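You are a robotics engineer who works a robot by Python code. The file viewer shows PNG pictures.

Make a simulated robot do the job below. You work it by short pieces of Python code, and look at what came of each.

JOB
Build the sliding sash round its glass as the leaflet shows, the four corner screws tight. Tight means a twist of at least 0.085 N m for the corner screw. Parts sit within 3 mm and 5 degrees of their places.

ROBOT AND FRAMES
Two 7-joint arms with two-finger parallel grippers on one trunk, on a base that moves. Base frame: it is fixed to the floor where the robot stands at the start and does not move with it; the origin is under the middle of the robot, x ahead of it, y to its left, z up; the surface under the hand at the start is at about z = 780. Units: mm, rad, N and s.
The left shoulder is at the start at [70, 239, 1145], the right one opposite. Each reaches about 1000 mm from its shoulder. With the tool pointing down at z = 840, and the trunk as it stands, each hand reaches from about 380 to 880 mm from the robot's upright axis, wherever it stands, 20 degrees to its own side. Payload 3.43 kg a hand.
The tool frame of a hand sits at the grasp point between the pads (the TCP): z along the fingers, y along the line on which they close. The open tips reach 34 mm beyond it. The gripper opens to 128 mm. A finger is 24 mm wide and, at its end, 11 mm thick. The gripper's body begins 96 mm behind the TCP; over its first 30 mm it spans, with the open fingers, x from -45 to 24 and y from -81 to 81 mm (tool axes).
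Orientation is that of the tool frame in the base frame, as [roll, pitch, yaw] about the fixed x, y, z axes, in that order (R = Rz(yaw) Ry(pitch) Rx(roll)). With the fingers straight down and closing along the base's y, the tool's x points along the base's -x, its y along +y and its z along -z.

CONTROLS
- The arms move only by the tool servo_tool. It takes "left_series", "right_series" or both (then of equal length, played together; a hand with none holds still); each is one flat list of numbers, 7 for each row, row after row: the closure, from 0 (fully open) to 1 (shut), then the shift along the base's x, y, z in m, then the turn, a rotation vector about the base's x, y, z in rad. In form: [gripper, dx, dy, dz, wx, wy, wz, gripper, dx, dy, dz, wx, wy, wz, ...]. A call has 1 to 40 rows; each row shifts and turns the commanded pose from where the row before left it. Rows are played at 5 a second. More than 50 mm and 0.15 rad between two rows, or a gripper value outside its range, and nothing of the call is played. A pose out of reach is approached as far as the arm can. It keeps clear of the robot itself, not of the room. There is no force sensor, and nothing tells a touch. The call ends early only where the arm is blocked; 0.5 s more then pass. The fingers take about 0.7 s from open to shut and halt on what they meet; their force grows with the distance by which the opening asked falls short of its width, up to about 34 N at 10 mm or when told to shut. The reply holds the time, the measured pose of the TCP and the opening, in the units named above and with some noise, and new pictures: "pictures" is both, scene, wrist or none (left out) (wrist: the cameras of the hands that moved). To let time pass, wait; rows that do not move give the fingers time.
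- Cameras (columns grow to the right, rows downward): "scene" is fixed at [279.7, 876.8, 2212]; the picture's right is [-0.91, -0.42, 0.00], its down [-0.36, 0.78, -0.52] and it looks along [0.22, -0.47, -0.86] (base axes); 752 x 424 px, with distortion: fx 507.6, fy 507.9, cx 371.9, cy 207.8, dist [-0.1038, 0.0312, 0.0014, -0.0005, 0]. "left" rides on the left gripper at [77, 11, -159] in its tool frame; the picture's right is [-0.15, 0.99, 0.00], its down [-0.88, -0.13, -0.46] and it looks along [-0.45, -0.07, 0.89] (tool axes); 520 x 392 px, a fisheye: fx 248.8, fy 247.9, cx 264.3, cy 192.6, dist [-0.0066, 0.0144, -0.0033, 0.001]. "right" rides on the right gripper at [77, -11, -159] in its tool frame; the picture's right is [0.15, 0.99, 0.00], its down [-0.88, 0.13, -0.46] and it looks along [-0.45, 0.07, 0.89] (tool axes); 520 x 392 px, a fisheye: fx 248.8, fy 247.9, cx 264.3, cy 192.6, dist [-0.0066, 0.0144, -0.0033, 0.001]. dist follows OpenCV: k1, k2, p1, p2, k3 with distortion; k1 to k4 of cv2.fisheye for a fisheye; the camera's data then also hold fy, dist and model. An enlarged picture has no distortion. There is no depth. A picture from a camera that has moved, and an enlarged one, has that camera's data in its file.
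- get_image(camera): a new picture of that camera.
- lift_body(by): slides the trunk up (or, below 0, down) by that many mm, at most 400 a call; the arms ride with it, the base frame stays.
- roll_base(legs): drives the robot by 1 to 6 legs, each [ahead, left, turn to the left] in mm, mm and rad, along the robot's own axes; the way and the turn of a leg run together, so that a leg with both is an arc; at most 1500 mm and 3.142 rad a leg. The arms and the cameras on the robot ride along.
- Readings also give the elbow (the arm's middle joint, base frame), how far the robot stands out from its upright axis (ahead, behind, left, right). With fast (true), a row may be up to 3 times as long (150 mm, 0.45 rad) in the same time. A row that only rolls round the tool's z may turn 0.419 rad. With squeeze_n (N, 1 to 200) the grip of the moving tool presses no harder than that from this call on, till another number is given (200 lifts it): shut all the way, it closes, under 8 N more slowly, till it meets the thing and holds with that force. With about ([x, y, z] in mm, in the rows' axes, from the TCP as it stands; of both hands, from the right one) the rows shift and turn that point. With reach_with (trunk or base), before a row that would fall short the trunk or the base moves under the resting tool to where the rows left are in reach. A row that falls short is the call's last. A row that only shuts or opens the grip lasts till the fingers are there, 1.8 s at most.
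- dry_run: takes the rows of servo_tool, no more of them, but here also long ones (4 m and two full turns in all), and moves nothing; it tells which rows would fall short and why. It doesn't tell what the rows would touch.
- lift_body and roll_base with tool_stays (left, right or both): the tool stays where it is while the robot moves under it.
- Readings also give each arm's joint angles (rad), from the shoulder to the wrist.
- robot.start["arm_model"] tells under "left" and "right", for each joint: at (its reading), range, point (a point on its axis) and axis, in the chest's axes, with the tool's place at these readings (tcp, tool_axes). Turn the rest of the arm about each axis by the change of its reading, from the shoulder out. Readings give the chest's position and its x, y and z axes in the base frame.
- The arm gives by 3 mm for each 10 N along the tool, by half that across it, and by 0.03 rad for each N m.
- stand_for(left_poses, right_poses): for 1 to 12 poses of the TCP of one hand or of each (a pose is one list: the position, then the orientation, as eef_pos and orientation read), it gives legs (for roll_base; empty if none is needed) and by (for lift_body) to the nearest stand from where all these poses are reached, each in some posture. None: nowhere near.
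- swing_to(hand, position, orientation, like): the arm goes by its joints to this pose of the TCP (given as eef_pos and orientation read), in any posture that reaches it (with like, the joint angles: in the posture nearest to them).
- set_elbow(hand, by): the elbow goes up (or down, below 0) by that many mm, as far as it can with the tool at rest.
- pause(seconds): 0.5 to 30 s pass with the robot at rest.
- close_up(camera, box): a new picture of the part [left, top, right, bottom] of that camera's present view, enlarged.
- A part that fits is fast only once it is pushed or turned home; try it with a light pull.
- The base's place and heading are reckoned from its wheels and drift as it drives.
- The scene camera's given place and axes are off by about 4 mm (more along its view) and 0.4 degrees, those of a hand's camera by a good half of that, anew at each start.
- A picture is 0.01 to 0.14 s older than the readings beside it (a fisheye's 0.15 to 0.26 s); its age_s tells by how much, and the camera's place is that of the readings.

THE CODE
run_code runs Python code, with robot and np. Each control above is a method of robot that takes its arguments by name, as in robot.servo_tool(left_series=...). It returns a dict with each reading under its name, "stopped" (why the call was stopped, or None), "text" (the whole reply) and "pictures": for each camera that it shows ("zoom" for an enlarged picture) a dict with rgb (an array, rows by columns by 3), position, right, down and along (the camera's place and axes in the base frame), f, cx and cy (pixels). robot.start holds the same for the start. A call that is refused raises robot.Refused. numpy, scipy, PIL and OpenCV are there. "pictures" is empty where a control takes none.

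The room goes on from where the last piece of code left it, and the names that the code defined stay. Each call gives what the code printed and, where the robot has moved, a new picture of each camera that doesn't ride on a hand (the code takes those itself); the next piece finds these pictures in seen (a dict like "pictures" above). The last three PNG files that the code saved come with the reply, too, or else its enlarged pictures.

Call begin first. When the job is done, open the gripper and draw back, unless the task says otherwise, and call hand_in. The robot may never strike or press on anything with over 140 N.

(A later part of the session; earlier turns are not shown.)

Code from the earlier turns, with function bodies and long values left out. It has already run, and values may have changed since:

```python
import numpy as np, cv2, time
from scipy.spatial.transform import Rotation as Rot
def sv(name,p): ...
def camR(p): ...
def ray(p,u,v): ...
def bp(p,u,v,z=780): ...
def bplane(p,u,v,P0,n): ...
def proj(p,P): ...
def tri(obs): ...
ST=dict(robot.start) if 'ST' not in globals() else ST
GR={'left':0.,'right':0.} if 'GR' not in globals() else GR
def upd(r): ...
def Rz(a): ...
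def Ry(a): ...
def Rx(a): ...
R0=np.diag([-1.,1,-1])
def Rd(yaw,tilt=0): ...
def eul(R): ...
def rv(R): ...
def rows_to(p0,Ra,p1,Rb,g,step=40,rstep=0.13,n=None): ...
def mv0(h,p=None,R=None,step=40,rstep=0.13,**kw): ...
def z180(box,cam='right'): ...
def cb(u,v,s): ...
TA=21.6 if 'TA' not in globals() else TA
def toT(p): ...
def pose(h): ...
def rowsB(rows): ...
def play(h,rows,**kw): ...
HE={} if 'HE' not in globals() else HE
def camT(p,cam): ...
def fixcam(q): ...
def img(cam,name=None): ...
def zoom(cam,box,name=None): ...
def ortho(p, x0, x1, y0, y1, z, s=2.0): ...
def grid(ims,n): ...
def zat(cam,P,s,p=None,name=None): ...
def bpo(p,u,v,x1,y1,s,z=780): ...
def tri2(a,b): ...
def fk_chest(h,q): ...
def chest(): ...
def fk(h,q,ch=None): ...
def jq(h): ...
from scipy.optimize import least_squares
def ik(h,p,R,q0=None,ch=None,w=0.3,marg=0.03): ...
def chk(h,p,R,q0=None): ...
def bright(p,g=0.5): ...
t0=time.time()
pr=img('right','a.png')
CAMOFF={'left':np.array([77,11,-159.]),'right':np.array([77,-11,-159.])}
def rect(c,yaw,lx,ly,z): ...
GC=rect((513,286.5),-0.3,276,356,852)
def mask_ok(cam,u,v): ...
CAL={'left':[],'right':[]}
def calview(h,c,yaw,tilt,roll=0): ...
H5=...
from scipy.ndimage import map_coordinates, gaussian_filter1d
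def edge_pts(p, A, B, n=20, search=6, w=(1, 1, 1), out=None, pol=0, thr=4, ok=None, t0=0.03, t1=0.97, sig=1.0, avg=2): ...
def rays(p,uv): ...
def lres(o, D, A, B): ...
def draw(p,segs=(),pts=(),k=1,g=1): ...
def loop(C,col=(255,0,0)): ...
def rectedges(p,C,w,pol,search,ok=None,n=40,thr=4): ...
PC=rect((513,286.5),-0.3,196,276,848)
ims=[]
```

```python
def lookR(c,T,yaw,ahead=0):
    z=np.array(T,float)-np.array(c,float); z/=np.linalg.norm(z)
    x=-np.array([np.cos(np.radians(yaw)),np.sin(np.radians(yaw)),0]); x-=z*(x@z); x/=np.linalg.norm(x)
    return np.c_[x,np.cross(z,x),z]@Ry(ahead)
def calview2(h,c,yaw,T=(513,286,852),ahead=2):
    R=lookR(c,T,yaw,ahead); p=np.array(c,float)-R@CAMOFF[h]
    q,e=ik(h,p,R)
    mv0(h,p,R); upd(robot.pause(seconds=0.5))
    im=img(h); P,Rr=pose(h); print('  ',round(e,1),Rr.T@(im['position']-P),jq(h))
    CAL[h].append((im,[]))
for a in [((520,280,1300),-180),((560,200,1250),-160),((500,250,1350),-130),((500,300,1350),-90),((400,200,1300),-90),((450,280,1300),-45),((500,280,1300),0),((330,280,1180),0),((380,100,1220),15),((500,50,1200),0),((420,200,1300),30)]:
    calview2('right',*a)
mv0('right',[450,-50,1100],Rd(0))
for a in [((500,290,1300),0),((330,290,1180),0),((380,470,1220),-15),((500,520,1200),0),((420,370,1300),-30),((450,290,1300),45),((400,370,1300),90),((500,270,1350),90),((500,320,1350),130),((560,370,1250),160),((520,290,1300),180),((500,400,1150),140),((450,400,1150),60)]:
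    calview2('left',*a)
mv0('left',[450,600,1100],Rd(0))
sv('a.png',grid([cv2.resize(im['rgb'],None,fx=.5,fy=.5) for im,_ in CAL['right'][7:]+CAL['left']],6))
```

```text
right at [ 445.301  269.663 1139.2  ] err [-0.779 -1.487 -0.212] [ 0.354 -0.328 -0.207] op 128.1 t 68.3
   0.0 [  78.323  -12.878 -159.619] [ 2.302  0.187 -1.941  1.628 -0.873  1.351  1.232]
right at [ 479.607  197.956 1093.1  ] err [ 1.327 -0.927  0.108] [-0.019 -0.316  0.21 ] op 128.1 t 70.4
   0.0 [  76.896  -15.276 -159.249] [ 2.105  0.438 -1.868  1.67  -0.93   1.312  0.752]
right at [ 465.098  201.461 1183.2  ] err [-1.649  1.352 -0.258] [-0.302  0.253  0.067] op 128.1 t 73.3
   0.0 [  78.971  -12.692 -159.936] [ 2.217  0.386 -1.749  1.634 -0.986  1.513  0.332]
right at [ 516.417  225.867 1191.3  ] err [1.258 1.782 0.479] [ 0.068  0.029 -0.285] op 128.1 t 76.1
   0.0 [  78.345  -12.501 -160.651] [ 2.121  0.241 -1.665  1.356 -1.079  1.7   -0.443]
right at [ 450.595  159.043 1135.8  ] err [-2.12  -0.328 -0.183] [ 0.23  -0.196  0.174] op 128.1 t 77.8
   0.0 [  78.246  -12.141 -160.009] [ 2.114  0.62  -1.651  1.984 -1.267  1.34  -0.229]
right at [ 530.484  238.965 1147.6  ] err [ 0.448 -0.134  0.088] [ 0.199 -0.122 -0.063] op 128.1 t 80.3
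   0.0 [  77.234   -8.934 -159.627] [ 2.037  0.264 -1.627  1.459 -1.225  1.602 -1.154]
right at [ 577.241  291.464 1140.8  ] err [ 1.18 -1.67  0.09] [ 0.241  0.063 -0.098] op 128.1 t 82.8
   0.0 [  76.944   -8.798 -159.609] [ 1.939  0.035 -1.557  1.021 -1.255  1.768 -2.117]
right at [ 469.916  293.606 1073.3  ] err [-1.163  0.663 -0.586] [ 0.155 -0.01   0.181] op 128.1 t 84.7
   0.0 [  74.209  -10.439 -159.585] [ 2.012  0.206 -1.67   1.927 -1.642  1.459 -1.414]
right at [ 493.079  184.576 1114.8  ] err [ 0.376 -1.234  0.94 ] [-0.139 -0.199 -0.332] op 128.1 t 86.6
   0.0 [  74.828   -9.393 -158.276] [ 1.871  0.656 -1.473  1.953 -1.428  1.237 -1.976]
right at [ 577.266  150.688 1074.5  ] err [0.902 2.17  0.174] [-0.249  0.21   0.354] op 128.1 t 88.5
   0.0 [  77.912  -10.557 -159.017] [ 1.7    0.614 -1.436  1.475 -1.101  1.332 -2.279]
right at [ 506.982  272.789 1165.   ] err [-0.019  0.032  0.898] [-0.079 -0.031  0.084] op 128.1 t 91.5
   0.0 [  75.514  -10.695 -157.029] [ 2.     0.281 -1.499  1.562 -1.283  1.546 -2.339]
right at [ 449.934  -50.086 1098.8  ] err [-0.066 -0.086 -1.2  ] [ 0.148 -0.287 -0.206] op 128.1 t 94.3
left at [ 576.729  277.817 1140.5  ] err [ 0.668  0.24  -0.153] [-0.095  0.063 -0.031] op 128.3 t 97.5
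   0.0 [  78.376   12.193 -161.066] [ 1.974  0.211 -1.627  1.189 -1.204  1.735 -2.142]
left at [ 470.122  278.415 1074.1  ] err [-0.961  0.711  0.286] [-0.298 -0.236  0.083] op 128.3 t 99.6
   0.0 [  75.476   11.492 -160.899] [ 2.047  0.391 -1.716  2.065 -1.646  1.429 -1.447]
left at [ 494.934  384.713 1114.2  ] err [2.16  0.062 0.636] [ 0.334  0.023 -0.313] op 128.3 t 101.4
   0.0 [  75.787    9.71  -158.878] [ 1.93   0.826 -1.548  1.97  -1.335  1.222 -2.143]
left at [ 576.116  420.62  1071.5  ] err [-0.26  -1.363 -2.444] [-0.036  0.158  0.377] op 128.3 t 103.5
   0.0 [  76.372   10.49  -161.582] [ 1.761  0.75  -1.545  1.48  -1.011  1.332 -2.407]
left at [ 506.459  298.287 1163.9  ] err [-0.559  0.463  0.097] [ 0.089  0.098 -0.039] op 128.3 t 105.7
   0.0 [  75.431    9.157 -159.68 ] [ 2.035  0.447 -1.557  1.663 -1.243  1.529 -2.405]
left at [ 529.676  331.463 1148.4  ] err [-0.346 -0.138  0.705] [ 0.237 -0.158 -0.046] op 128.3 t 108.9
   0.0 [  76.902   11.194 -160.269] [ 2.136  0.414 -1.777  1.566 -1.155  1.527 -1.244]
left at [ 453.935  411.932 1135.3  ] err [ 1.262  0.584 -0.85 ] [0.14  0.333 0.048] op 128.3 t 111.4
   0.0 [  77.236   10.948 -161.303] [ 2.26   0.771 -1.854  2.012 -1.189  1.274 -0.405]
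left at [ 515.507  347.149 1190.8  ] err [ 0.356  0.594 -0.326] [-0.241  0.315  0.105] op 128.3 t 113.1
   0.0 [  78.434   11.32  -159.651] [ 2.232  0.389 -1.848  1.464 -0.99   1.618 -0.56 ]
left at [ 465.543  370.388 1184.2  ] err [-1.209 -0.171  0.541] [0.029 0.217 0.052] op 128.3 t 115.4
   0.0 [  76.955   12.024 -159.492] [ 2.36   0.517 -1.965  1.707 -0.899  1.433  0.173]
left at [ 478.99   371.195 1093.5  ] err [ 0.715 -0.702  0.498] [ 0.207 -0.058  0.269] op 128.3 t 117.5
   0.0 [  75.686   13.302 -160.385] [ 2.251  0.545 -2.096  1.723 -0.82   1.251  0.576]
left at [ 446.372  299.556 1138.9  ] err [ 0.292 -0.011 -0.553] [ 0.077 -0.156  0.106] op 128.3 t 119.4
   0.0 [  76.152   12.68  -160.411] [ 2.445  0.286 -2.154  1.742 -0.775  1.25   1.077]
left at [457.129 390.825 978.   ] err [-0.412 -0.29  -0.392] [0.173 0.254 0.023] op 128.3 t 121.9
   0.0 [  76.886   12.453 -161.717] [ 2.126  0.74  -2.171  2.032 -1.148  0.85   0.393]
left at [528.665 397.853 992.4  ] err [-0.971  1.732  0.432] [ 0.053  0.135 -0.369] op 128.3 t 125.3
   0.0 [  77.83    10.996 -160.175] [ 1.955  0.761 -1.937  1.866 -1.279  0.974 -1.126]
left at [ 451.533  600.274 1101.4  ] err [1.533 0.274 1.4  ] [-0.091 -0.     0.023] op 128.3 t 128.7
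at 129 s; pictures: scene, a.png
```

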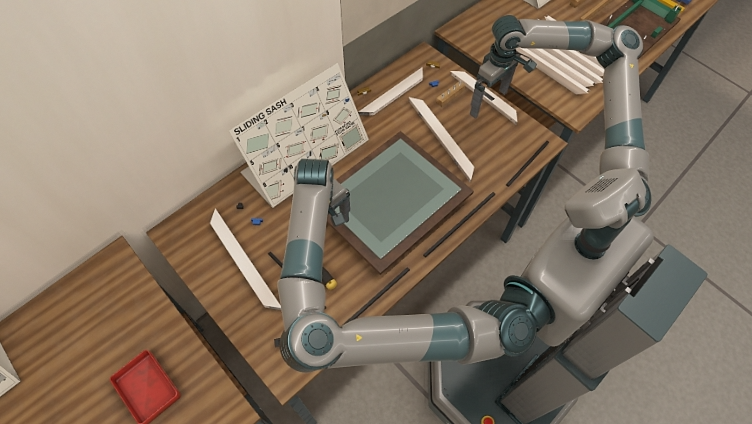

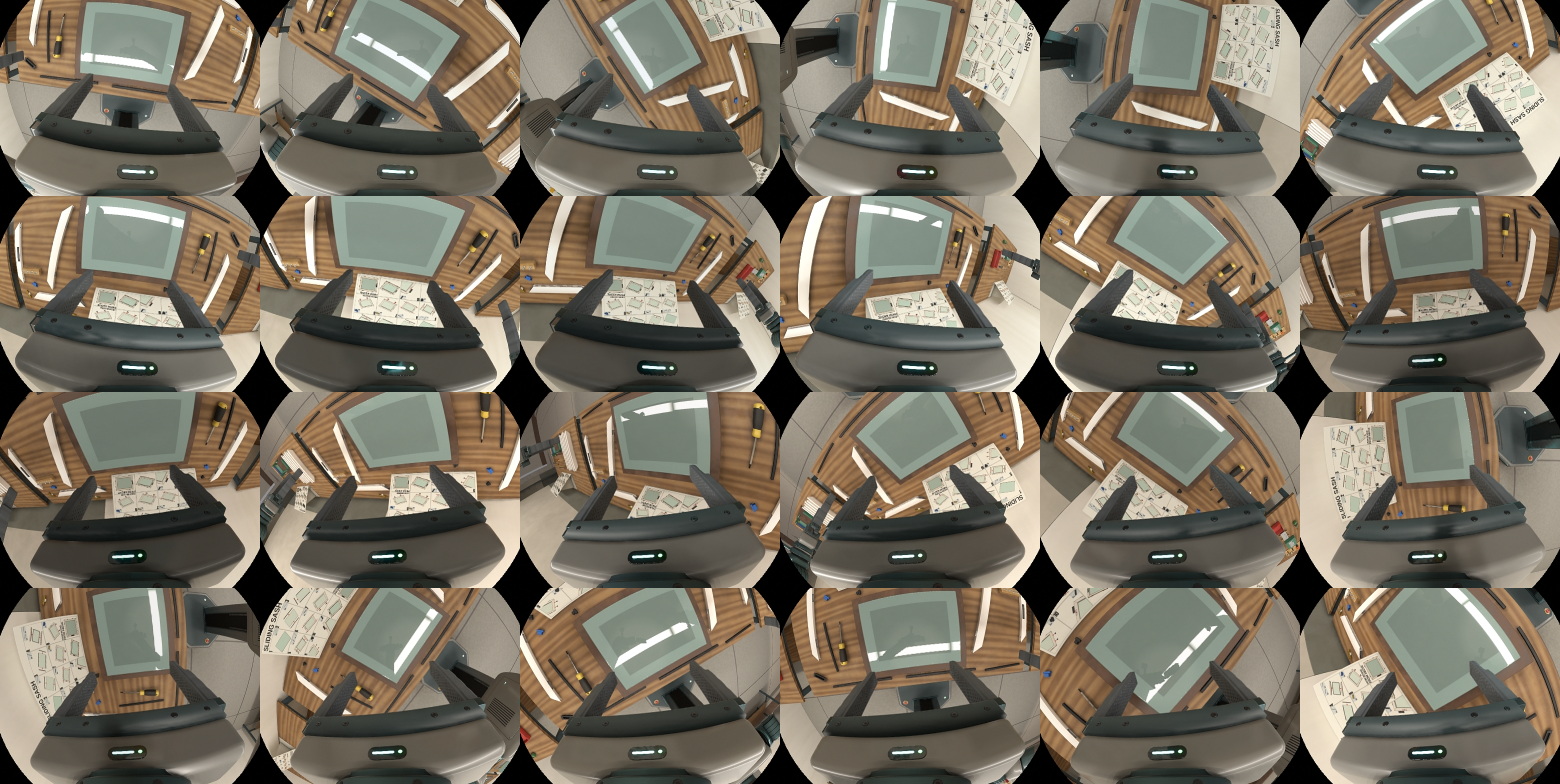

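```python
def model(g):
    G=rect(g[:2],g[2],g[3],g[4],g[5]); P=rect(g[6:8],g[2],g[8],g[9],g[10]); return G,P
def extract(g):
    G,P=model(g); OB=[]
    for h in('left','right'):
        for im,zs in CAL[h]:
            fixcam(im); ok=lambda u,v:mask_ok(h,u,v)
            E=rectedges(im,G,(0,1,1),-1,SR,ok,n=30)+rectedges(im,P,(0,1,1),1,SR,ok,thr=2,n=30)
            Rc=camR(im)
            OB.append((h,im,[rays(im,e)@Rc for e in E]))
    return OB
def campose(h,im,he,mode):
    if mode=='cam': P,R=im['raw']
    else:
        P,R=im['tool']; P=P+R@CAMOFF[h]; R=R@CR[h]
    return P+R@he[:3],R@Rot.from_rotvec(he[3:6]).as_matrix()
CR={h:Rot.from_matrix([im['tool'][1].T@im['raw'][1] for im,_ in CAL[h]]).mean().as_matrix() for h in CAL}
def vres(o,R,Ds,g):
    G,P=model(g); out=[]
    for k,D in enumerate(Ds):
        if len(D)==0: continue
        C=G if k<4 else P; A,B=C[k%4].copy(),C[(k+1)%4].copy(); m=(A+B)/2
        if (o-m)[:2]@(m-C.mean(0))[:2]>0: dz=4 if k<4 else 6; A[2]-=dz; B[2]-=dz
        out.append(lres(o,D@R.T,A,B))
    return np.concatenate(out)
def solve(OB,g0,mode):
    def f(x):
        return np.concatenate([vres(*campose(h,im,x[11:17] if h=='left' else x[17:23],mode),Ds,x[:11]) for h,im,Ds in OB])
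    s=least_squares(f,np.r_[g0,np.zeros(12)],loss='soft_l1',f_scale=0.5,x_scale=np.r_[np.ones(11),[1,1,1,.003,.003,.003]*2])
    print(mode,'med',np.median(np.abs(s.fun)),'\n',s.x[:11],'\n',s.x[11:14],np.degrees(s.x[14:17]),s.x[17:20],np.degrees(s.x[20:23])); return s.x
g=np.array([513,286.5,-0.3,276,356,852,513,286.5,196,276,848.]); SR=7
OB=extract(g); x=solve(OB,g,'cam'); g=x[:11]
HE['left']=(x[11:14],x[14:17]); HE['right']=(x[17:20],x[20:23]); SR=3
OB=extract(g); xt=solve(OB,g,'tool'); x=solve(OB,g,'cam'); g=x[:11]
HE['left']=(x[11:14],x[14:17]); HE['right']=(x[17:20],x[20:23])
for h,im,Ds in OB:
    o,R=campose(h,im,x[11:17] if h=='left' else x[17:23],'cam')
    s=least_squares(lambda d:vres(o+d[:3],R,Ds,g),np.zeros(3),loss='soft_l1',f_scale=0.3)
    o2,R2=campose(h,im,xt[11:17] if h=='left' else xt[17:23],'tool')
    s2=least_squares(lambda d:vres(o2+d[:3],R2,Ds,xt[:11]),np.zeros(3),loss='soft_l1',f_scale=0.3)
    print(h,s.x,round(np.median(np.abs(s.fun)),2),'|',s2.x,round(np.median(np.abs(s2.fun)),2),np.degrees(rv(R2@R.T)))
```

```text
cam med 0.5833320793123281 
 [512.009 290.871  -0.514 275.262 354.394 853.713 512.012 290.825 195.889 274.875 851.887] 
 [-6.118  1.553 -2.947] [-0.23   0.936  0.096] [2.291 0.24  0.576] [-0.32   0.133  0.157]
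tool med 0.40308999886870356 
 [512.289 290.337  -0.454 276.665 356.562 848.867 512.153 290.345 197.388 277.036 846.565] 
 [-2.378  1.324 -1.699] [-0.181  0.606 -0.103] [ 0.63  -1.718  2.048] [-0.383  0.278  0.203]
cam med 0.5717812119482069 
 [511.99  290.899  -0.509 275.535 354.702 853.769 511.964 290.849 196.113 275.131 851.997] 
 [-6.081  1.751 -3.383] [-0.232  0.932  0.097] [2.125 0.574 0.302] [-0.302  0.164  0.147]
left [ 0.92  -0.573 -1.492] 0.19 | [-0.69  -0.154 -0.133] 0.14 [-0.376  0.068  0.025]
left [ 0.505  1.676 -0.552] 0.29 | [-0.255  0.472  0.399] 0.22 [-0.269  0.167 -0.156]
left [-0.444  0.312  0.149] 0.14 | [ 0.061 -0.267 -0.652] 0.15 [-0.313  0.205 -0.209]
left [-1.964  0.565  1.121] 0.33 | [-1.049  1.749  1.911] 0.27 [-0.271  0.085 -0.054]
left [0.976 1.684 0.165] 0.17 | [ 0.251 -1.089  0.556] 0.12 [-0.219  0.263  0.023]
left [ 0.253  0.806 -0.764] 0.21 | [ 0.365  0.271 -0.209] 0.17 [-0.323 -0.135 -0.014]
left [-0.085  1.074 -0.819] 0.25 | [-1.119 -0.279  0.714] 0.1 [ 0.065 -0.345  0.235]
left [-0.446  0.476 -0.605] 0.18 | [-1.285  0.32  -0.474] 0.1 [-0.295 -0.463  0.069]
left [ 1.264 -0.405 -0.444] 0.25 | [ 0.585 -0.101 -0.532] 0.18 [ 0.057 -0.358 -0.027]
left [ 0.023  1.283 -0.97 ] 0.29 | [ 0.031  0.129 -0.105] 0.12 [ 0.403 -0.084  0.137]
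left [ 0.718  1.952 -1.598] 0.23 | [-0.07   0.087 -1.032] 0.16 [ 0.376 -0.129 -0.081]
left [ 0.518  0.265 -1.291] 0.46 | [ 0.065  0.93  -0.101] 0.19 [ 0.338 -0.298  0.209]
left [1.266 0.266 1.135] 0.26 | [0.727 0.057 0.465] 0.15 [-0.281 -0.301  0.059]
right [-1.277 -0.462 -0.852] 0.1 | [-0.583  1.203  0.823] 0.1 [ 0.184 -0.061 -0.054]
right [-0.112 -0.284  0.251] 0.1 | [ 0.147  0.346 -0.455] 0.15 [ 0.061 -0.061  0.223]
right [-0.123 -0.314 -0.682] 0.14 | [-0.755 -0.38  -0.778] 0.11 [ 0.039 -0.229  0.028]
right [ 0.429 -0.577 -0.251] 0.07 | [ 0.787 -0.509 -0.891] 0.05 [ 0.052 -0.104  0.039]
right [ 0.17  -1.764  0.674] 0.1 | [-0.931  0.09   0.365] 0.08 [ 0.056 -0.328  0.17 ]
right [ 0.11  -0.454  1.037] 0.1 | [ 0.61  -0.097 -0.599] 0.08 [-0.149  0.012  0.025]
right [ 0.288 -0.99   0.064] 0.1 | [ 0.315 -0.407  0.422] 0.06 [-0.15   0.128 -0.006]
right [-0.874  0.059 -0.335] 0.13 | [ 0.254 -0.043  0.355] 0.21 [-0.037  0.069 -0.17 ]
right [-0.193 -0.72  -0.83 ] 0.12 | [-0.914  0.512 -0.094] 0.07 [-0.104  0.031  0.154]
right [-0.491 -0.497 -1.163] 0.14 | [0.273 0.047 0.095] 0.11 [-0.092  0.013 -0.035]
right [ 0.229  0.6   -1.787] 0.12 | [-0.896  0.269  0.021] 0.16 [ 0.022 -0.151 -0.084]
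right [ 1.558  1.444 -0.237] 0.12 | [ 0.913 -0.461  0.566] 0.12 [-0.034 -0.038  0.24 ]
right [-0.644 -1.333 -0.419] 0.16 | [-0.133 -0.012  0.33 ] 0.1 [ 0.006 -0.252 -0.034]
right [-0.044 -1.338 -0.902] 0.13 | [ 0.455  0.633 -0.282] 0.09 [ 0.14  -0.086 -0.043]
right [-0.14  -0.586 -0.242] 0.25 | [ 0.827 -0.445  0.953] 0.16 [ 0.143 -0.042  0.131]
right [0.128 0.17  0.326] 0.16 | [0.88  0.039 0.209] 0.17 [ 0.152 -0.063  0.008]
right [-0.514 -0.174  0.781] 0.24 | [-0.047 -2.888 -0.31 ] 0.15 [ 0.2    0.089 -0.085]
right [-0.562 -0.605  1.043] 0.12 | [-0.205 -0.171 -0.777] 0.1 [ 0.157 -0.045 -0.021]
at 129 s; pictures: none, as the robot has not moved
```

```python
H6='''
CMD={h:pose(h) for h in('left','right')} if 'CMD' not in globals() else CMD
LOG=[] if 'LOG' not in globals() else LOG
def addrows(h,rows):
    p,R=CMD[h]
    for r in rows: p=p+1000*np.array(r[1:4]); R=Rot.from_rotvec(r[4:7]).as_matrix()@R
    CMD[h]=(p,R)
def dev(h):
    P,R=pose(h); return P-CMD[h][0],np.degrees(rv(R@CMD[h][1].T))
def play(h,rows,**kw):
    kw.setdefault('pictures','none')
    for i in range(0,len(rows),40):
        r=upd(robot.servo_tool(**{h+'_series':rowsB(rows[i:i+40])},**kw))
        addrows(h,rows[i:i+40])
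        bad=[l for l in r['text'].split('\\n') if 'out of reach' in l or 'block' in l or 'short' in l]
        if r.get('stopped') or bad:
            print('!!',bad); CMD[h]=pose(h); raise RuntimeError('move cut short: '+str(r.get('stopped'))+str(bad))
    LOG.append((h,CMD[h],pose(h),jq(h)))
    return r
def mv(h,p=None,R=None,step=40,rstep=0.13,d=None,q=False,**kw):
    p0,Ra=CMD[h]
    if p is None:p=p0
    if d is not None: p=np.array(p)+np.array(d)
    if R is None:R=Ra
    r=play(h,rows_to(p0,Ra,p,R,GR[h],step,rstep),**kw)
    if not q: print(h,'cmd',CMD[h][0].round(1),'dev',dev(h)[0].round(1),dev(h)[1].round(2),'op',ST[h+'_opening'])
    return r
'''
open('/workdir/h6.py','w').write(H6); exec(H6)
g=xt[:11]
def truepose(h,im,six=True):
    P,R=im['tool']; he=xt[11:17] if h=='left' else xt[17:23]
    o,Rc=campose(h,im,he,'tool'); im2=dict(im); im2['position']=o; im2['right'],im2['down'],im2['along']=Rc.T
    G,Pd=model(g); ok=lambda u,v:mask_ok(h,u,v)
    E=rectedges(im2,G,(0,1,1),-1,3,ok,n=40)+rectedges(im2,Pd,(0,1,1),1,3,ok,thr=2,n=40)
    Ds=[rays(im2,e)@Rc for e in E]
    s=least_squares(lambda d:vres(o+d[:3],Rot.from_rotvec(d[3:]).as_matrix()@Rc,Ds,g),np.zeros(6),loss='soft_l1',f_scale=0.3,x_scale=[1,1,1,.003,.003,.003])
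    Q=Rot.from_rotvec(s.x[3:]).as_matrix()
    return o+s.x[:3]+Q@(P-o),Q@R
P0=np.array([577,291,1140.]); mv('right',P0,Rd(0,4))
for d in[(0,0,0),(0,0,1),(0,0,2),(0,0,3),(1,0,3),(2,0,3),(2,1,3),(2,2,3),(0,0,0),(20,0,0),(0,0,0),(0,-30,0),(0,0,0),(0,0,30),(0,0,0)]:
    mv('right',P0+d,q=True); im=img('right'); P,R=truepose('right',im)
    print(d,'true-cmd',(P-CMD['right'][0]).round(2),np.degrees(rv(R@CMD['right'][1].T)).round(2),'read-cmd',*[a.round(2) for a in dev('right')],'cam',(im['raw'][0]-CMD['right'][0]-CMD['right'][1]@CAMOFF['right']).round(2))
```

```text
right cmd [ 577.  291. 1140.] dev [-0.2 -0.4  0.6] [-0.21  0.05 -0.22] op 128.1
(0, 0, 0) true-cmd [-0.86  0.48  0.17] [-0.18 -0.04 -0.12] read-cmd [-0.45 -0.24  0.  ] [-0.21 -0.13 -0.11] cam [-0.89  2.46 -0.34]
(0, 0, 1) true-cmd [ 0.01 -0.49 -0.79] [-0.2  -0.03 -0.12] read-cmd [-0.06 -0.95  0.  ] [-0.09 -0.07 -0.21] cam [-0.99  1.88  2.56]
(0, 0, 2) true-cmd [ 0.09 -0.73 -0.71] [-0.18 -0.   -0.13] read-cmd [-1.55 -1.   -0.4 ] [-0.21 -0.07 -0.11] cam [-0.5   1.75  1.06]
(0, 0, 3) true-cmd [-0.1  -1.12  0.23] [-0.18 -0.06 -0.14] read-cmd [ 0.67 -0.34  1.6 ] [-0.26 -0.12 -0.22] cam [0.03 1.21 2.66]
(1, 0, 3) true-cmd [-0.29 -0.48  0.47] [-0.19 -0.02 -0.12] read-cmd [-0.99 -2.21  1.2 ] [-0.21 -0.07 -0.05] cam [-0.5   1.39  1.16]
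(2, 0, 3) true-cmd [-0.47 -1.41  0.57] [-0.18 -0.03 -0.13] read-cmd [-0.11 -0.17  1.1 ] [-0.21 -0.07 -0.22] cam [-0.67  1.72  1.36]
(2, 1, 3) true-cmd [ 0.08 -1.77  0.57] [-0.2  -0.06 -0.13] read-cmd [ 0.   -1.45  0.3 ] [-0.03 -0.13 -0.15] cam [0.38 1.35 0.56]
(2, 2, 3) true-cmd [ 0.97 -1.9   0.48] [-0.2  -0.01 -0.11] read-cmd [-0.01 -0.52  1.1 ] [-0.03 -0.13 -0.15] cam [-0.46  0.56  1.86]
(0, 0, 0) true-cmd [ 1.8  -0.12  1.56] [-0.2  -0.03 -0.12] read-cmd [ 0.25 -0.93  1.3 ] [-0.15 -0.13 -0.1 ] cam [ 0.6  -1.04  1.26]
(20, 0, 0) true-cmd [-0.11  0.13 -0.57] [-0.32  0.16 -0.2 ] read-cmd [-0.77 -1.05 -1.  ] [-0.21  0.05 -0.11] cam [-1.16  0.7   1.46]
(0, 0, 0) true-cmd [-0.81 -1.35  0.1 ] [-0.21 -0.25 -0.14] read-cmd [-1.21 -0.76 -0.5 ] [-0.26 -0.24 -0.17] cam [-0.49  1.43  0.06]
(0, -30, 0) true-cmd [ 0.63 -2.56 -0.69] [ 0.02 -0.21 -0.1 ] read-cmd [ 0.93 -1.42 -0.4 ] [-0.09 -0.24 -0.1 ] cam [-0.32  0.85  1.26]
(0, 0, 0) true-cmd [0.47 0.64 0.02] [-0.39  0.1  -0.13] read-cmd [-0.    0.26  0.2 ] [-0.26 -0.13 -0.11] cam [-0.21  1.54  0.86]
(0, 0, 30) true-cmd [-1.66 -0.29  0.5 ] [-0.22 -0.09 -0.09] read-cmd [-1.53 -1.85  0.  ] [-0.21 -0.07 -0.11] cam [0.01 0.45 0.76]
(0, 0, 0) true-cmd [ 0.83 -1.35  1.22] [-0.18 -0.03 -0.14] read-cmd [-0.75 -1.11  1.  ] [-0.09 -0.18 -0.21] cam [-0.99  1.88  1.26]
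at 141 s; pictures: scene
```

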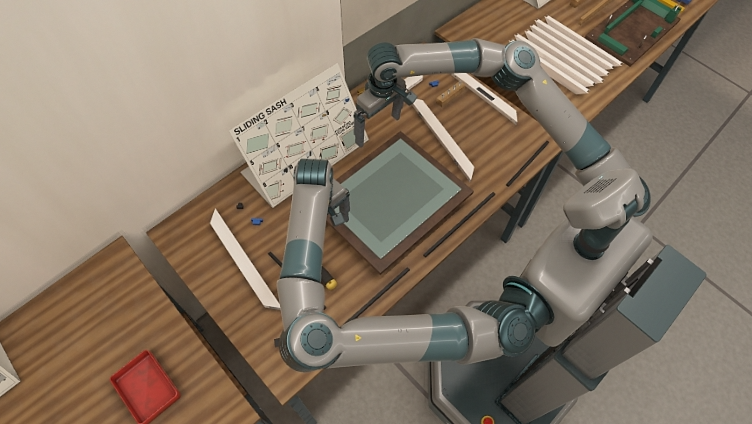

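```python
MOUNT={}
for h,he in(('left',xt[11:17]),('right',xt[17:23])):
    MOUNT[h]=(CAMOFF[h]+CR[h]@he[:3],CR[h]@Rot.from_rotvec(he[3:6]).as_matrix()); print(h,MOUNT[h][0])
H7='''
BIAS={h:[np.zeros(3),np.zeros(3)] for h in('left','right')} if 'BIAS' not in globals() else BIAS
def est(h):
    # best guess of the true tool pose
    P,R=pose(h); p,Rc=CMD[h]; p=p+BIAS[h][0]; Rc=Rot.from_rotvec(np.radians(BIAS[h][1])).as_matrix()@Rc
    if np.linalg.norm(P-p)>3.5 or np.linalg.norm(rv(R@Rc.T))>0.012: return P,R
    return .62*P+.38*p, Rot.from_rotvec(.25*rv(Rc@R.T)).as_matrix()@R
def setcam(q,P,R):
    t,M=MOUNT[q['cam']]; q['tool']=(P,R); q['position']=P+R@t; q['right'],q['down'],q['along']=(R@M).T; return q
def camT(p,cam):
    q=dict(p); Q=Rz(TA); q['position']=toT(p['position'])
    for k in('right','down','along'): q[k]=Q@np.array(p[k])
    q['raw']=(q['position'].copy(),camR(q)); q['cam']=cam
    if cam in MOUNT: setcam(q,*est(cam))
    return q
def grip(h,op,sq=None,n=1):
    GR[h]=float(np.clip(1-op/128.,0,1)); kw={} if sq is None else {'squeeze_n':sq}
    r=play(h,[[GR[h],0,0,0,0,0,0]]*n,**kw); print(h,'opening',ST[h+'_opening']); return r
'''
open('/workdir/h7.py','w').write(H7); exec(H7)
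for h in('left','right'):
    L=[l for l in LOG if l[0]==h]
    if L: BIAS[h]=[np.mean([l[2][0]-l[1][0] for l in L],0),np.degrees(np.mean([rv(l[2][1]@l[1][1].T) for l in L],0))]
print(BIAS)
# fold the bias into CMD
for h in BIAS:
    CMD[h]=(CMD[h][0]+BIAS[h][0],Rot.from_rotvec(np.radians(BIAS[h][1])).as_matrix()@CMD[h][1]); BIAS[h]=[np.zeros(3),np.zeros(3)]
mv('right',[520,-20,1000],Rd(30,30)); grip('right',0)
chk('right',[500,0,850],Rd(40,58))
mv('right',[500,0,940],Rd(40,58))
mv('right',[500,0,850],Rd(40,58))
pr=img('right','a.png'); print(pr['position'],jq('right'))
```

```text
left [  76.947    8.588 -161.116]
right [  77.682  -10.465 -156.394]
{'left': [array([0., 0., 0.]), array([0., 0., 0.])], 'right': [array([-0.361, -0.88 ,  0.381]), array([-0.17 , -0.104, -0.147])]}
right cmd [ 520.  -20. 1000.] dev [-0.4 -0.4 -0.6] [ 0.21 -0.1  -0.04] op 128.1
right opening 0.0
[ 1.092  1.199 -1.507  2.139 -2.526  0.418 -2.436] err 0.0 elbow [ 138. -380. 1061.] wrist [ 347. -129.  975.]
right cmd [500.   0. 940.] dev [-0.1  0.9  0.8] [-0.17 -0.2   0.18] op 0.0
right cmd [500.   0. 850.] dev [ 0.2 -0.1 -0.3] [ 0.03 -0.11  0.06] op 0.0
[ 373.821 -119.871  866.596] [ 1.155  1.208 -1.587  2.154 -2.594  0.401 -2.36 ]
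at 148 s; pictures: scene, a.png
```

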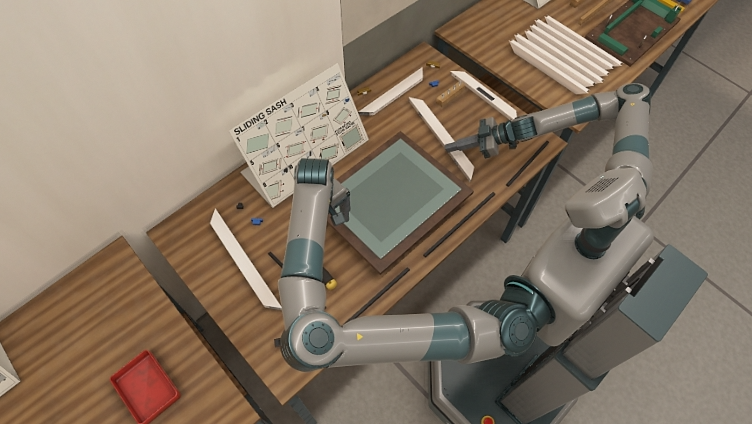

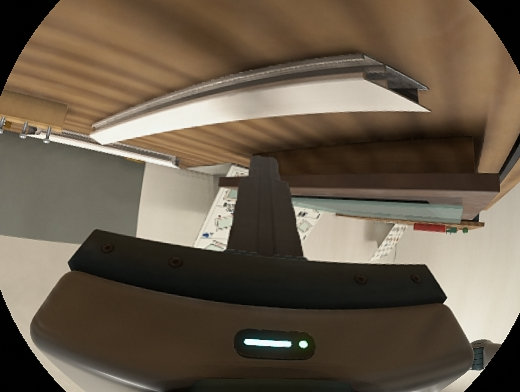

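```python
H8='''
def pview(p,O,U,V,ur,vr,s=8.,g=1,tick=5,lab=10):
    # picture of the plane O+u*U+v*V; u grows to the right, v grows upward; ticks at the border
    O,U,V=[np.array(a,float) for a in(O,U,V)]
    us=ur[0]+(np.arange(int(abs(ur[1]-ur[0])*s))+.5)/s*np.sign(ur[1]-ur[0]); vs=vr[1]-(np.arange(int((vr[1]-vr[0])*s))+.5)/s
    Vv,Uu=np.meshgrid(vs,us,indexing='ij'); P=O+Uu.reshape(-1,1)*U+Vv.reshape(-1,1)*V
    uv=proj(p,P).astype(np.float32); uv[((P-p['position'])@p['along'])<=0]=-10
    a=cv2.remap(p['rgb'],uv[:,0].reshape(Uu.shape),uv[:,1].reshape(Uu.shape),cv2.INTER_CUBIC)
    if g!=1: a=(255*(a/255.)**g).astype(np.uint8)
    Hh,W=a.shape[:2]; col=(255,255,0)
    ul=np.arange(np.ceil(min(ur)/tick)*tick,max(ur),tick); vl=np.arange(np.ceil(vr[0]/tick)*tick,vr[1],tick)
    for u in ul:
        x=int(round(abs(u-ur[0])*s-.5)); cv2.line(a,(x,0),(x,6),col,1)
        if abs(u/lab-round(u/lab))<1e-6:
            cv2.putText(a,'%g'%u,(x-12,20),0,.4,col,1,cv2.LINE_AA)
            for v in vl:
                if abs(v/lab-round(v/lab))<1e-6: y=int(round((vr[1]-v)*s-.5)); cv2.drawMarker(a,(x,y),(255,0,0),0,4,1)
    for v in vl:
        y=int(round((vr[1]-v)*s-.5)); cv2.line(a,(0,y),(6,y),col,1)
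        if abs(v/lab-round(v/lab))<1e-6: cv2.putText(a,'%g'%v,(8,y+4),0,.4,col,1,cv2.LINE_AA)
    return a
def top(p,c,z,r=30,s=None,ry=None,**k):
    ry=ry or r; s=s or 260./max(r,ry)
    return pview(p,[0,0,z],[0,1,0],[1,0,0],(c[1]+ry,c[1]-ry),(c[0]-r,c[0]+r),s,**k)
def sideY(p,y,xc,zc,r=30,rz=None,s=None,flip=False,**k):
    rz=rz or r; s=s or 260./max(r,rz)
    return pview(p,[0,y,0],[1,0,0],[0,0,1],(xc+r,xc-r) if flip else (xc-r,xc+r),(zc-rz,zc+rz),s,**k)
def sideX(p,x,yc,zc,r=30,rz=None,s=None,flip=False,**k):
    rz=rz or r; s=s or 260./max(r,rz)
    return pview(p,[x,0,0],[0,1,0],[0,0,1],(yc-r,yc+r) if flip else (yc+r,yc-r),(zc-rz,zc+rz),s,**k)
'''
open('/workdir/h8.py','w').write(H8); exec(H8)
G,Pd=model(g); print(G,Pd)
z1=zat('right',[395,113,845],40,pr); z2=zoom('right',[350,45,440,125]); z3=zat('right',[360,88,835],35,pr)
sv('a.png',grid([sideY(z1,113,395,845,32,20,16,g=.7),sideY(z1,153,410,845,32,20,16,g=.7)],1))
sv('b.png',grid([z2['rgb'][::-1,::-1],sideY(z3,88,365,835,25)],2))
```

```text
[[652.03  467.516 848.867]
 [649.204 110.965 848.867]
 [372.548 113.158 848.867]
 [375.374 469.709 848.867]] [[611.942 428.077 846.565]
 [609.746 151.049 846.565]
 [412.364 152.614 846.565]
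 [414.56  429.642 846.565]]
at 148 s; pictures: a.png, b.png
```

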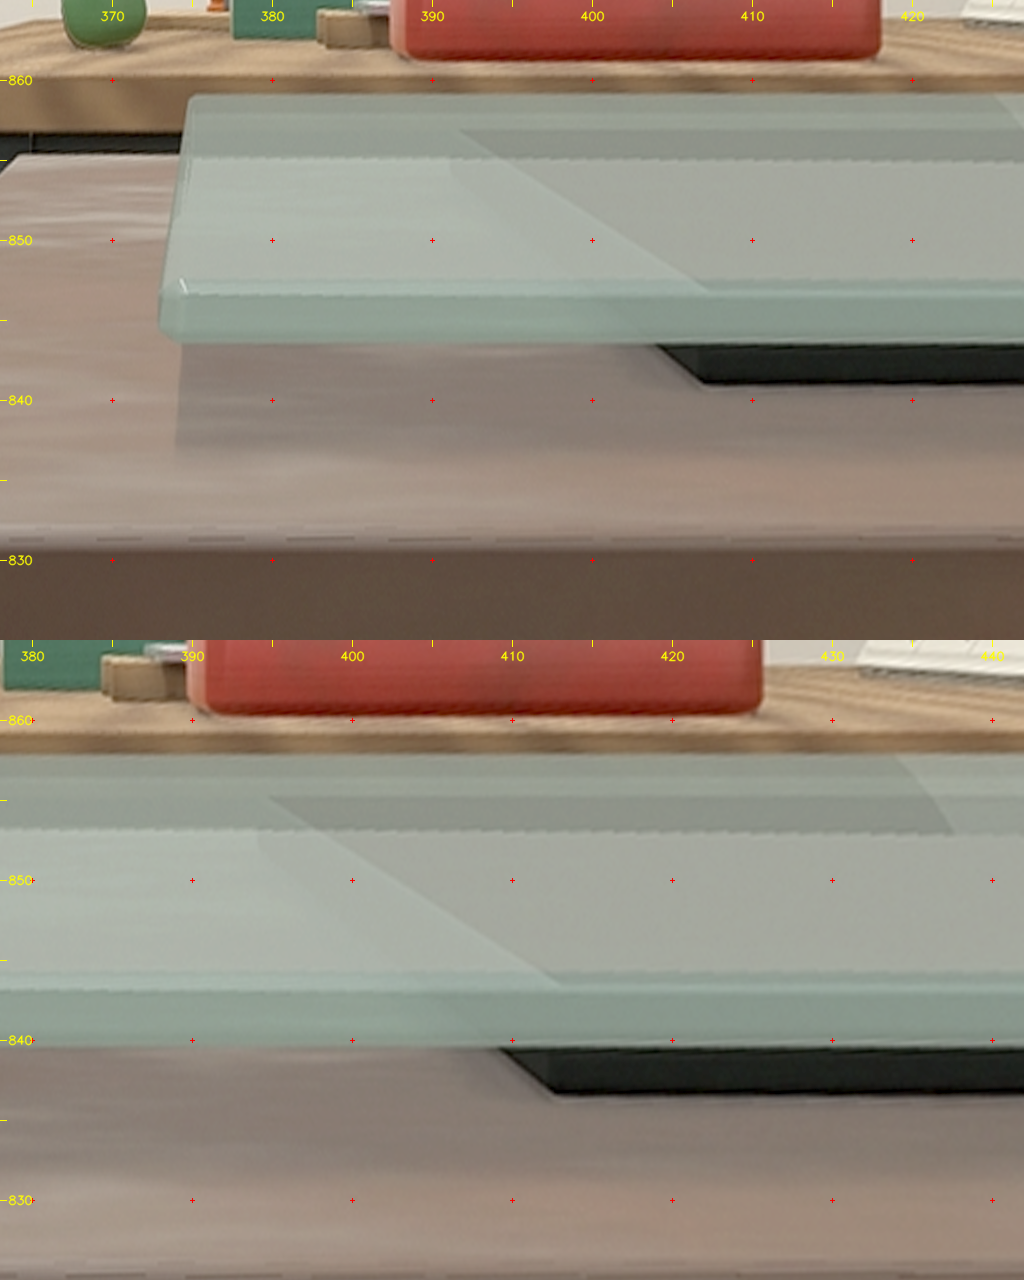

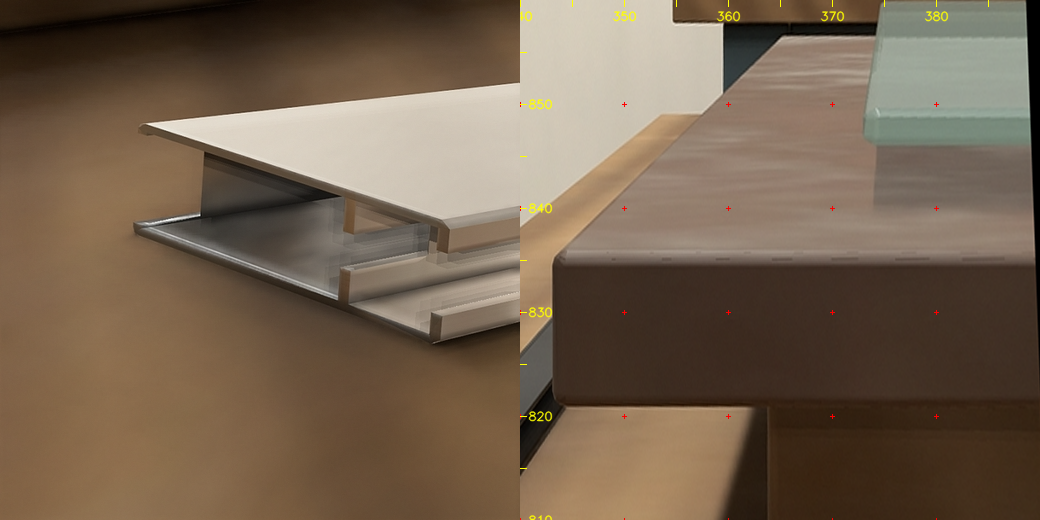

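```python
mv('right',[420,-15,840],Rd(45,58))
pr=img('right'); print(pr['position'],jq('right'))
z1=zat('right',[317,-2,783],22,pr)
sv('a.png',grid([pr,bright(z1)[::-1,::-1]],2))
```

```text
right cmd [420. -15. 840.] dev [1.1 0.3 0. ] [-0.05 -0.11  0.24] op 0.0
[ 305.565 -145.465  856.92 ] [ 1.129  1.36  -1.669  2.281 -2.658  0.295 -2.402]
at 150 s; pictures: scene, a.png
```

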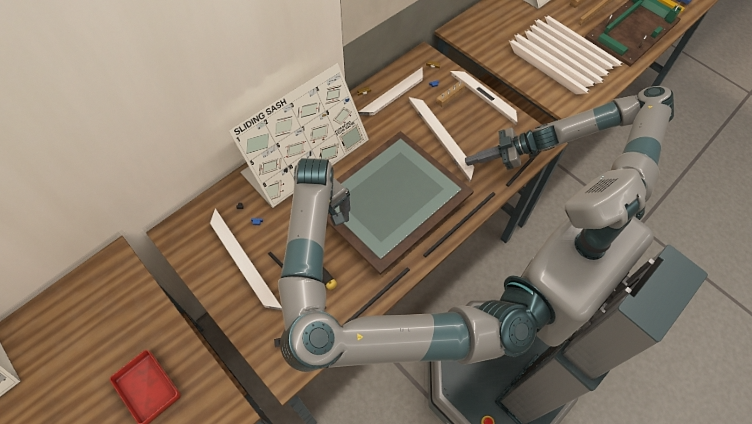

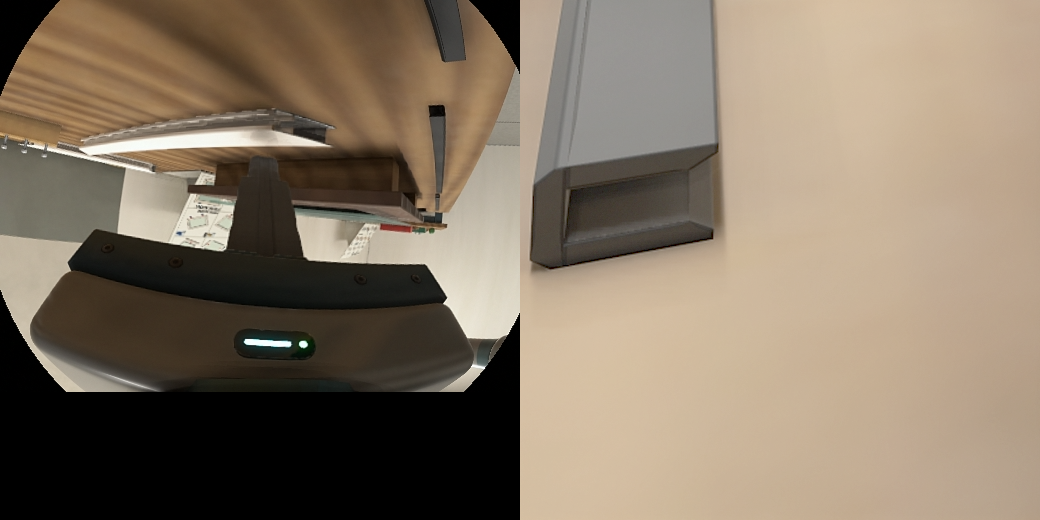

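```python
zlow=zoom('right',[415,88,460,133]); prlow=pr
mv('right',[420,0,900],Rd(20,30))
mv('right',[400,40,900],Rd(0,0))
pr=img('right'); ztop=zat('right',[312,0,783],25,pr)
sv('a.png',grid([bright(zlow),bright(ztop)],2))
```

```text
right cmd [420.   0. 900.] dev [-0.1  0.2  1.5] [ 0.06 -0.07  0.38] op 0.0
right cmd [400.  40. 900.] dev [0.5 0.8 1.5] [0.03 0.11 0.19] op 0.0
at 153 s; pictures: scene, a.png
```

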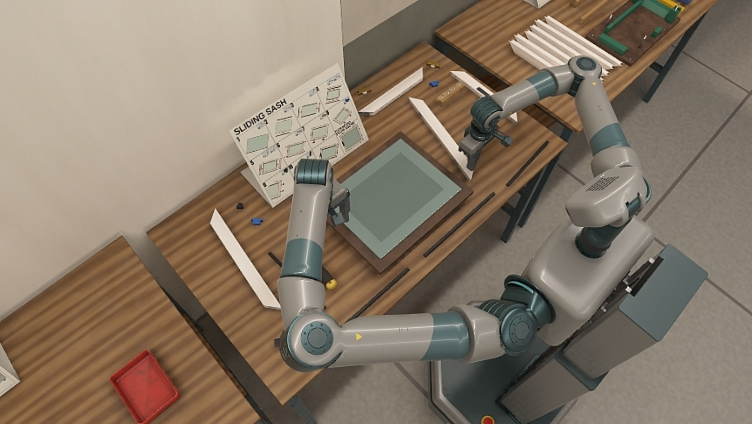

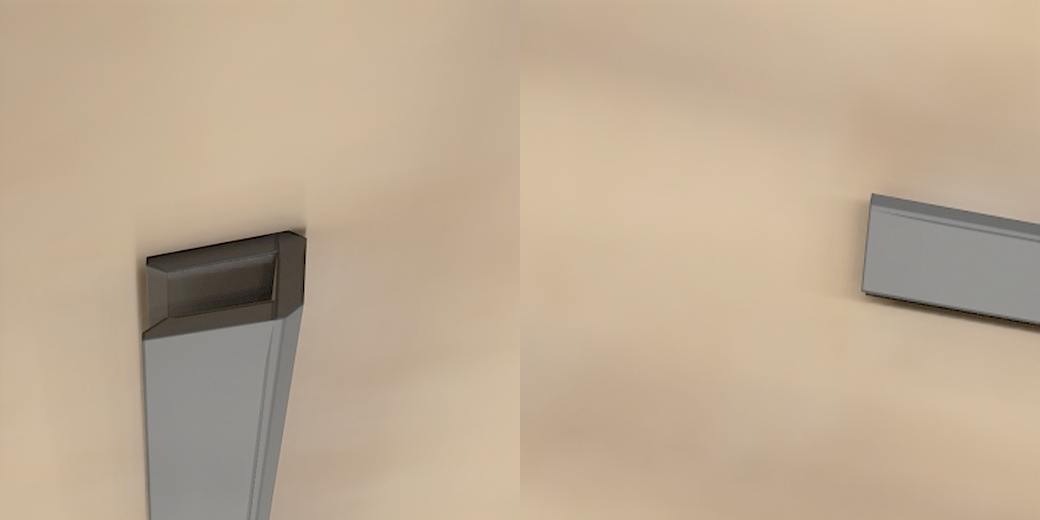

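```python
X,e=tri([(zlow,143,339),(ztop,863-520,289)]); print(X,e)
sv('a.png',sideY(zlow,X[1],X[0]-7,X[2]-4,12,8,40,g=.45,tick=1,lab=2))
```

```text
[311.534   9.134 786.94 ] [0.12, 0.12]
at 153 s; pictures: a.png
```

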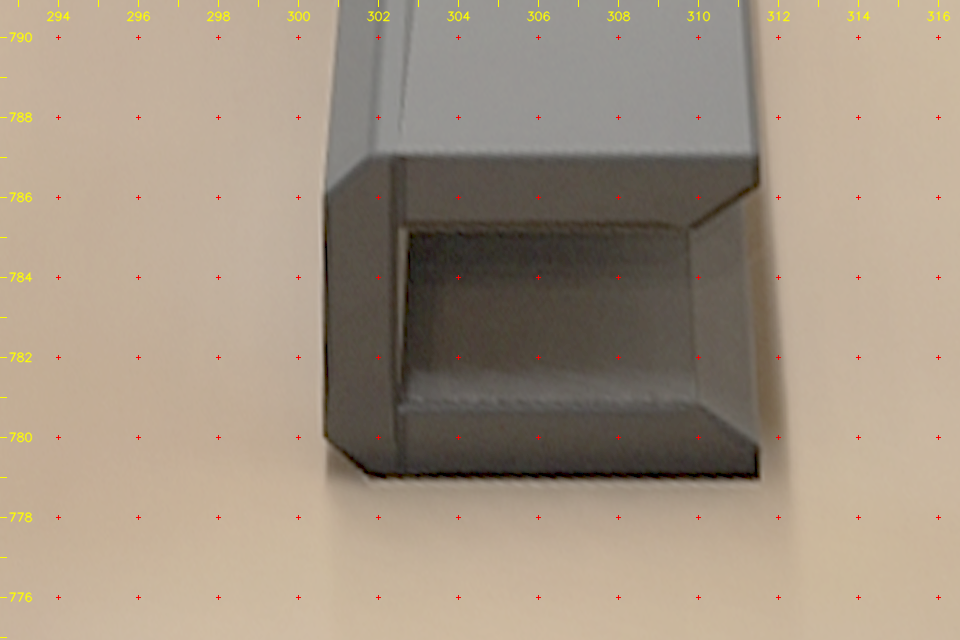

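```python
grip('left',0)
mv('left',[440,560,1000],Rd(-30,35))
mv('left',[440,500,930],Rd(-42,55))
mv('left',[440,500,880],Rd(-42,55)); print(jq('left'))
mv('right',[306,177,900],Rd(-90,0)); print(jq('right'))
grip('right',30)
pl=img('left'); pr=img('right'); print(pl['position'])
sv('a.png',grid([pl,pr],2))
```

```text
left opening 0.0
left cmd [ 440.  560. 1000.] dev [ 0.5  1.  -2.4] [ 0.18 -0.11 -0.14] op 0.0
left cmd [440. 500. 930.] dev [ 0.6  0.7 -2.7] [-0.04  0.18  0.21] op 0.0
left cmd [440. 500. 880.] dev [ 0.6  1.7 -1.1] [-0.2   0.1   0.06] op 0.0
[ 1.443  1.323 -1.874  2.328 -2.573  0.44  -2.318]
right cmd [306. 177. 900.] dev [ 1.9  0.3 -0.3] [-0.11  0.26  0.13] op 0.0
[ 1.494  0.459 -1.534  2.332 -1.618  1.621  0.295]
right opening 30.0
[315.079 625.103 908.717]
at 163 s; pictures: scene, a.png
```

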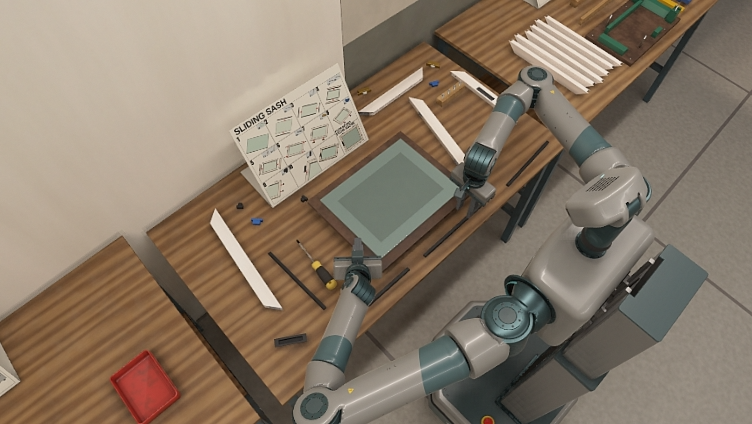

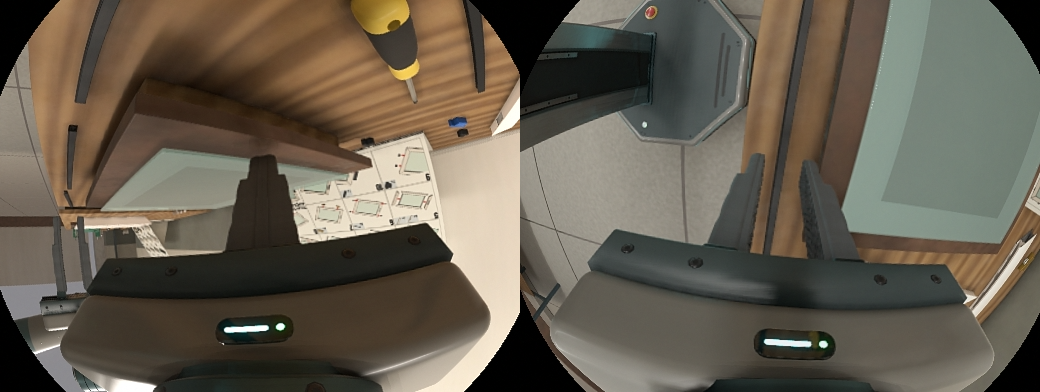

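```python
a=zat('left',[308,345,785],20,pl)
b=zat('left',[306,177,870],20,pl)
c=zat('right',[306,260,787],42,pr); d=zat('right',[306,150,787],42,pr)
sv('a.png',grid([sideY(a,345,308,785,15,g=.5),sideY(b,189,306,875,30,g=.5),top(c,(306,260),787,30,g=.6),top(d,(306,150),787,30,g=.6)],2))
```

```text
at 163 s; pictures: a.png
```

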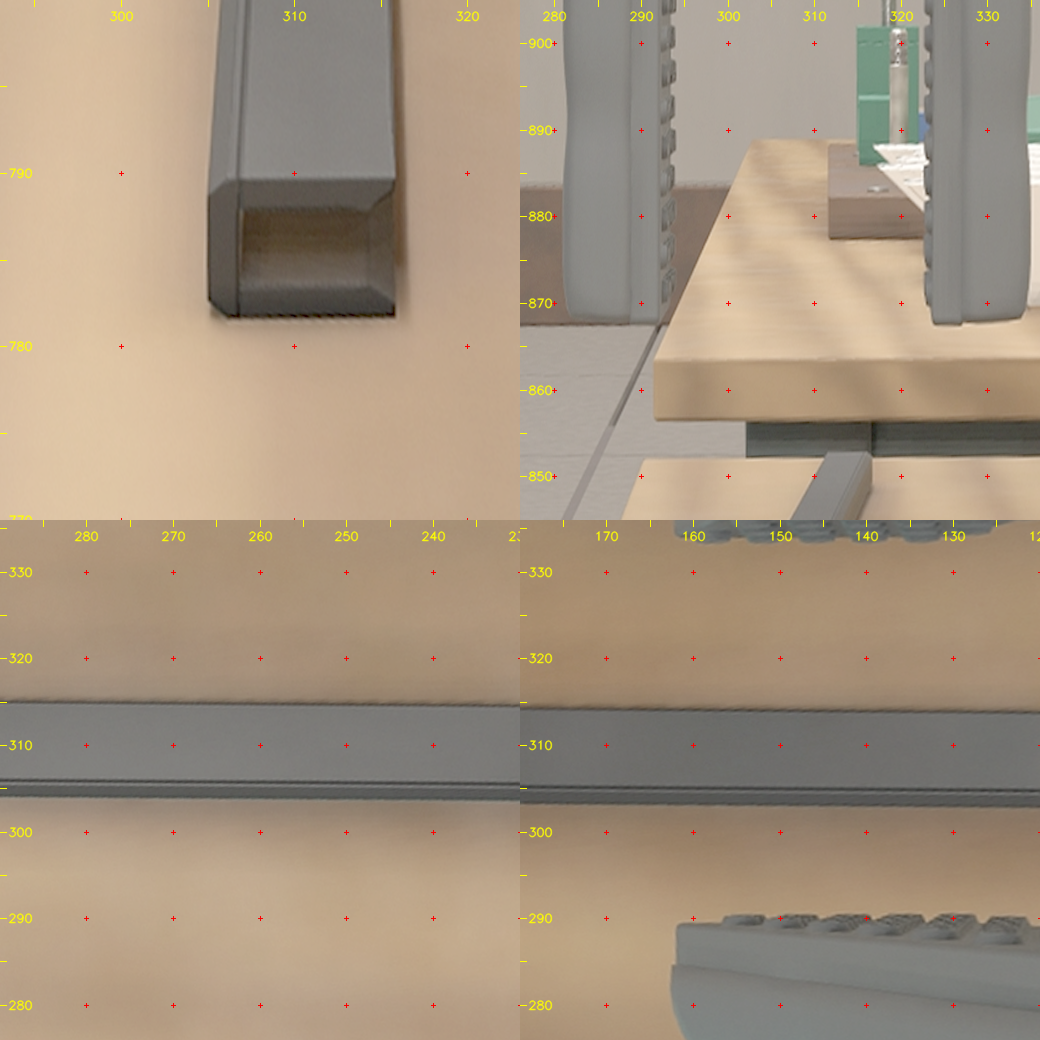

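```python
def tipgrasp(c,yaw,phi,ztip,w=11):
    # c: xy of the part's middle; R: fingers lean toward +tool y by phi; ztip: height of the +y pad's tip edge
    R=Rd(yaw)@Rx(-phi); tipc=np.array([c[0],c[1],ztip-abs(R[2,1])*w/2]); return tipc-R@np.array([0,0,34.]),R
P,R=tipgrasp((308.6,177),-90.5,4,784.8); print(P,R)
grip('right',19)
mv('right',P+[0,0,15],R)
mv('right',P+[0,0,2],R,step=5)
def look1(cam,Pt,s=20):
    u,v=proj(LAST[cam],Pt)[0]
    return zat(cam,Pt,s,LAST[cam])
def fresh(cam):
    p=dict(FISH[cam]); return setcam(p,*est(cam))
FISH={'left':{k:v for k,v in pl.items() if k!='rgb'},'right':{k:v for k,v in pr.items() if k!='rgb'}}
def zz(cam,Pt,s=20): return zat(cam,Pt,s,fresh(cam))
b=zz('left',[308,189,787]); c=zz('right',[308,189,787],25)
sv('a.png',grid([sideY(b,189,309,790,15,g=.45,tick=1,lab=5),bright(c)],2))
```

```text
[306.228 177.021 818.334] [[ 0.009  0.998  0.07 ]
 [ 1.    -0.009 -0.001]
 [ 0.     0.07  -0.998]]
right opening 19.1
right cmd [306.2 177.  833.3] dev [-0.1  2.4 -0.1] [-0.23  0.36  0.11] op 19.1
right cmd [306.2 177.  820.3] dev [0.8 2.  0.2] [-0.23  0.36  0.11] op 19.1
at 165 s; pictures: scene, a.png
```

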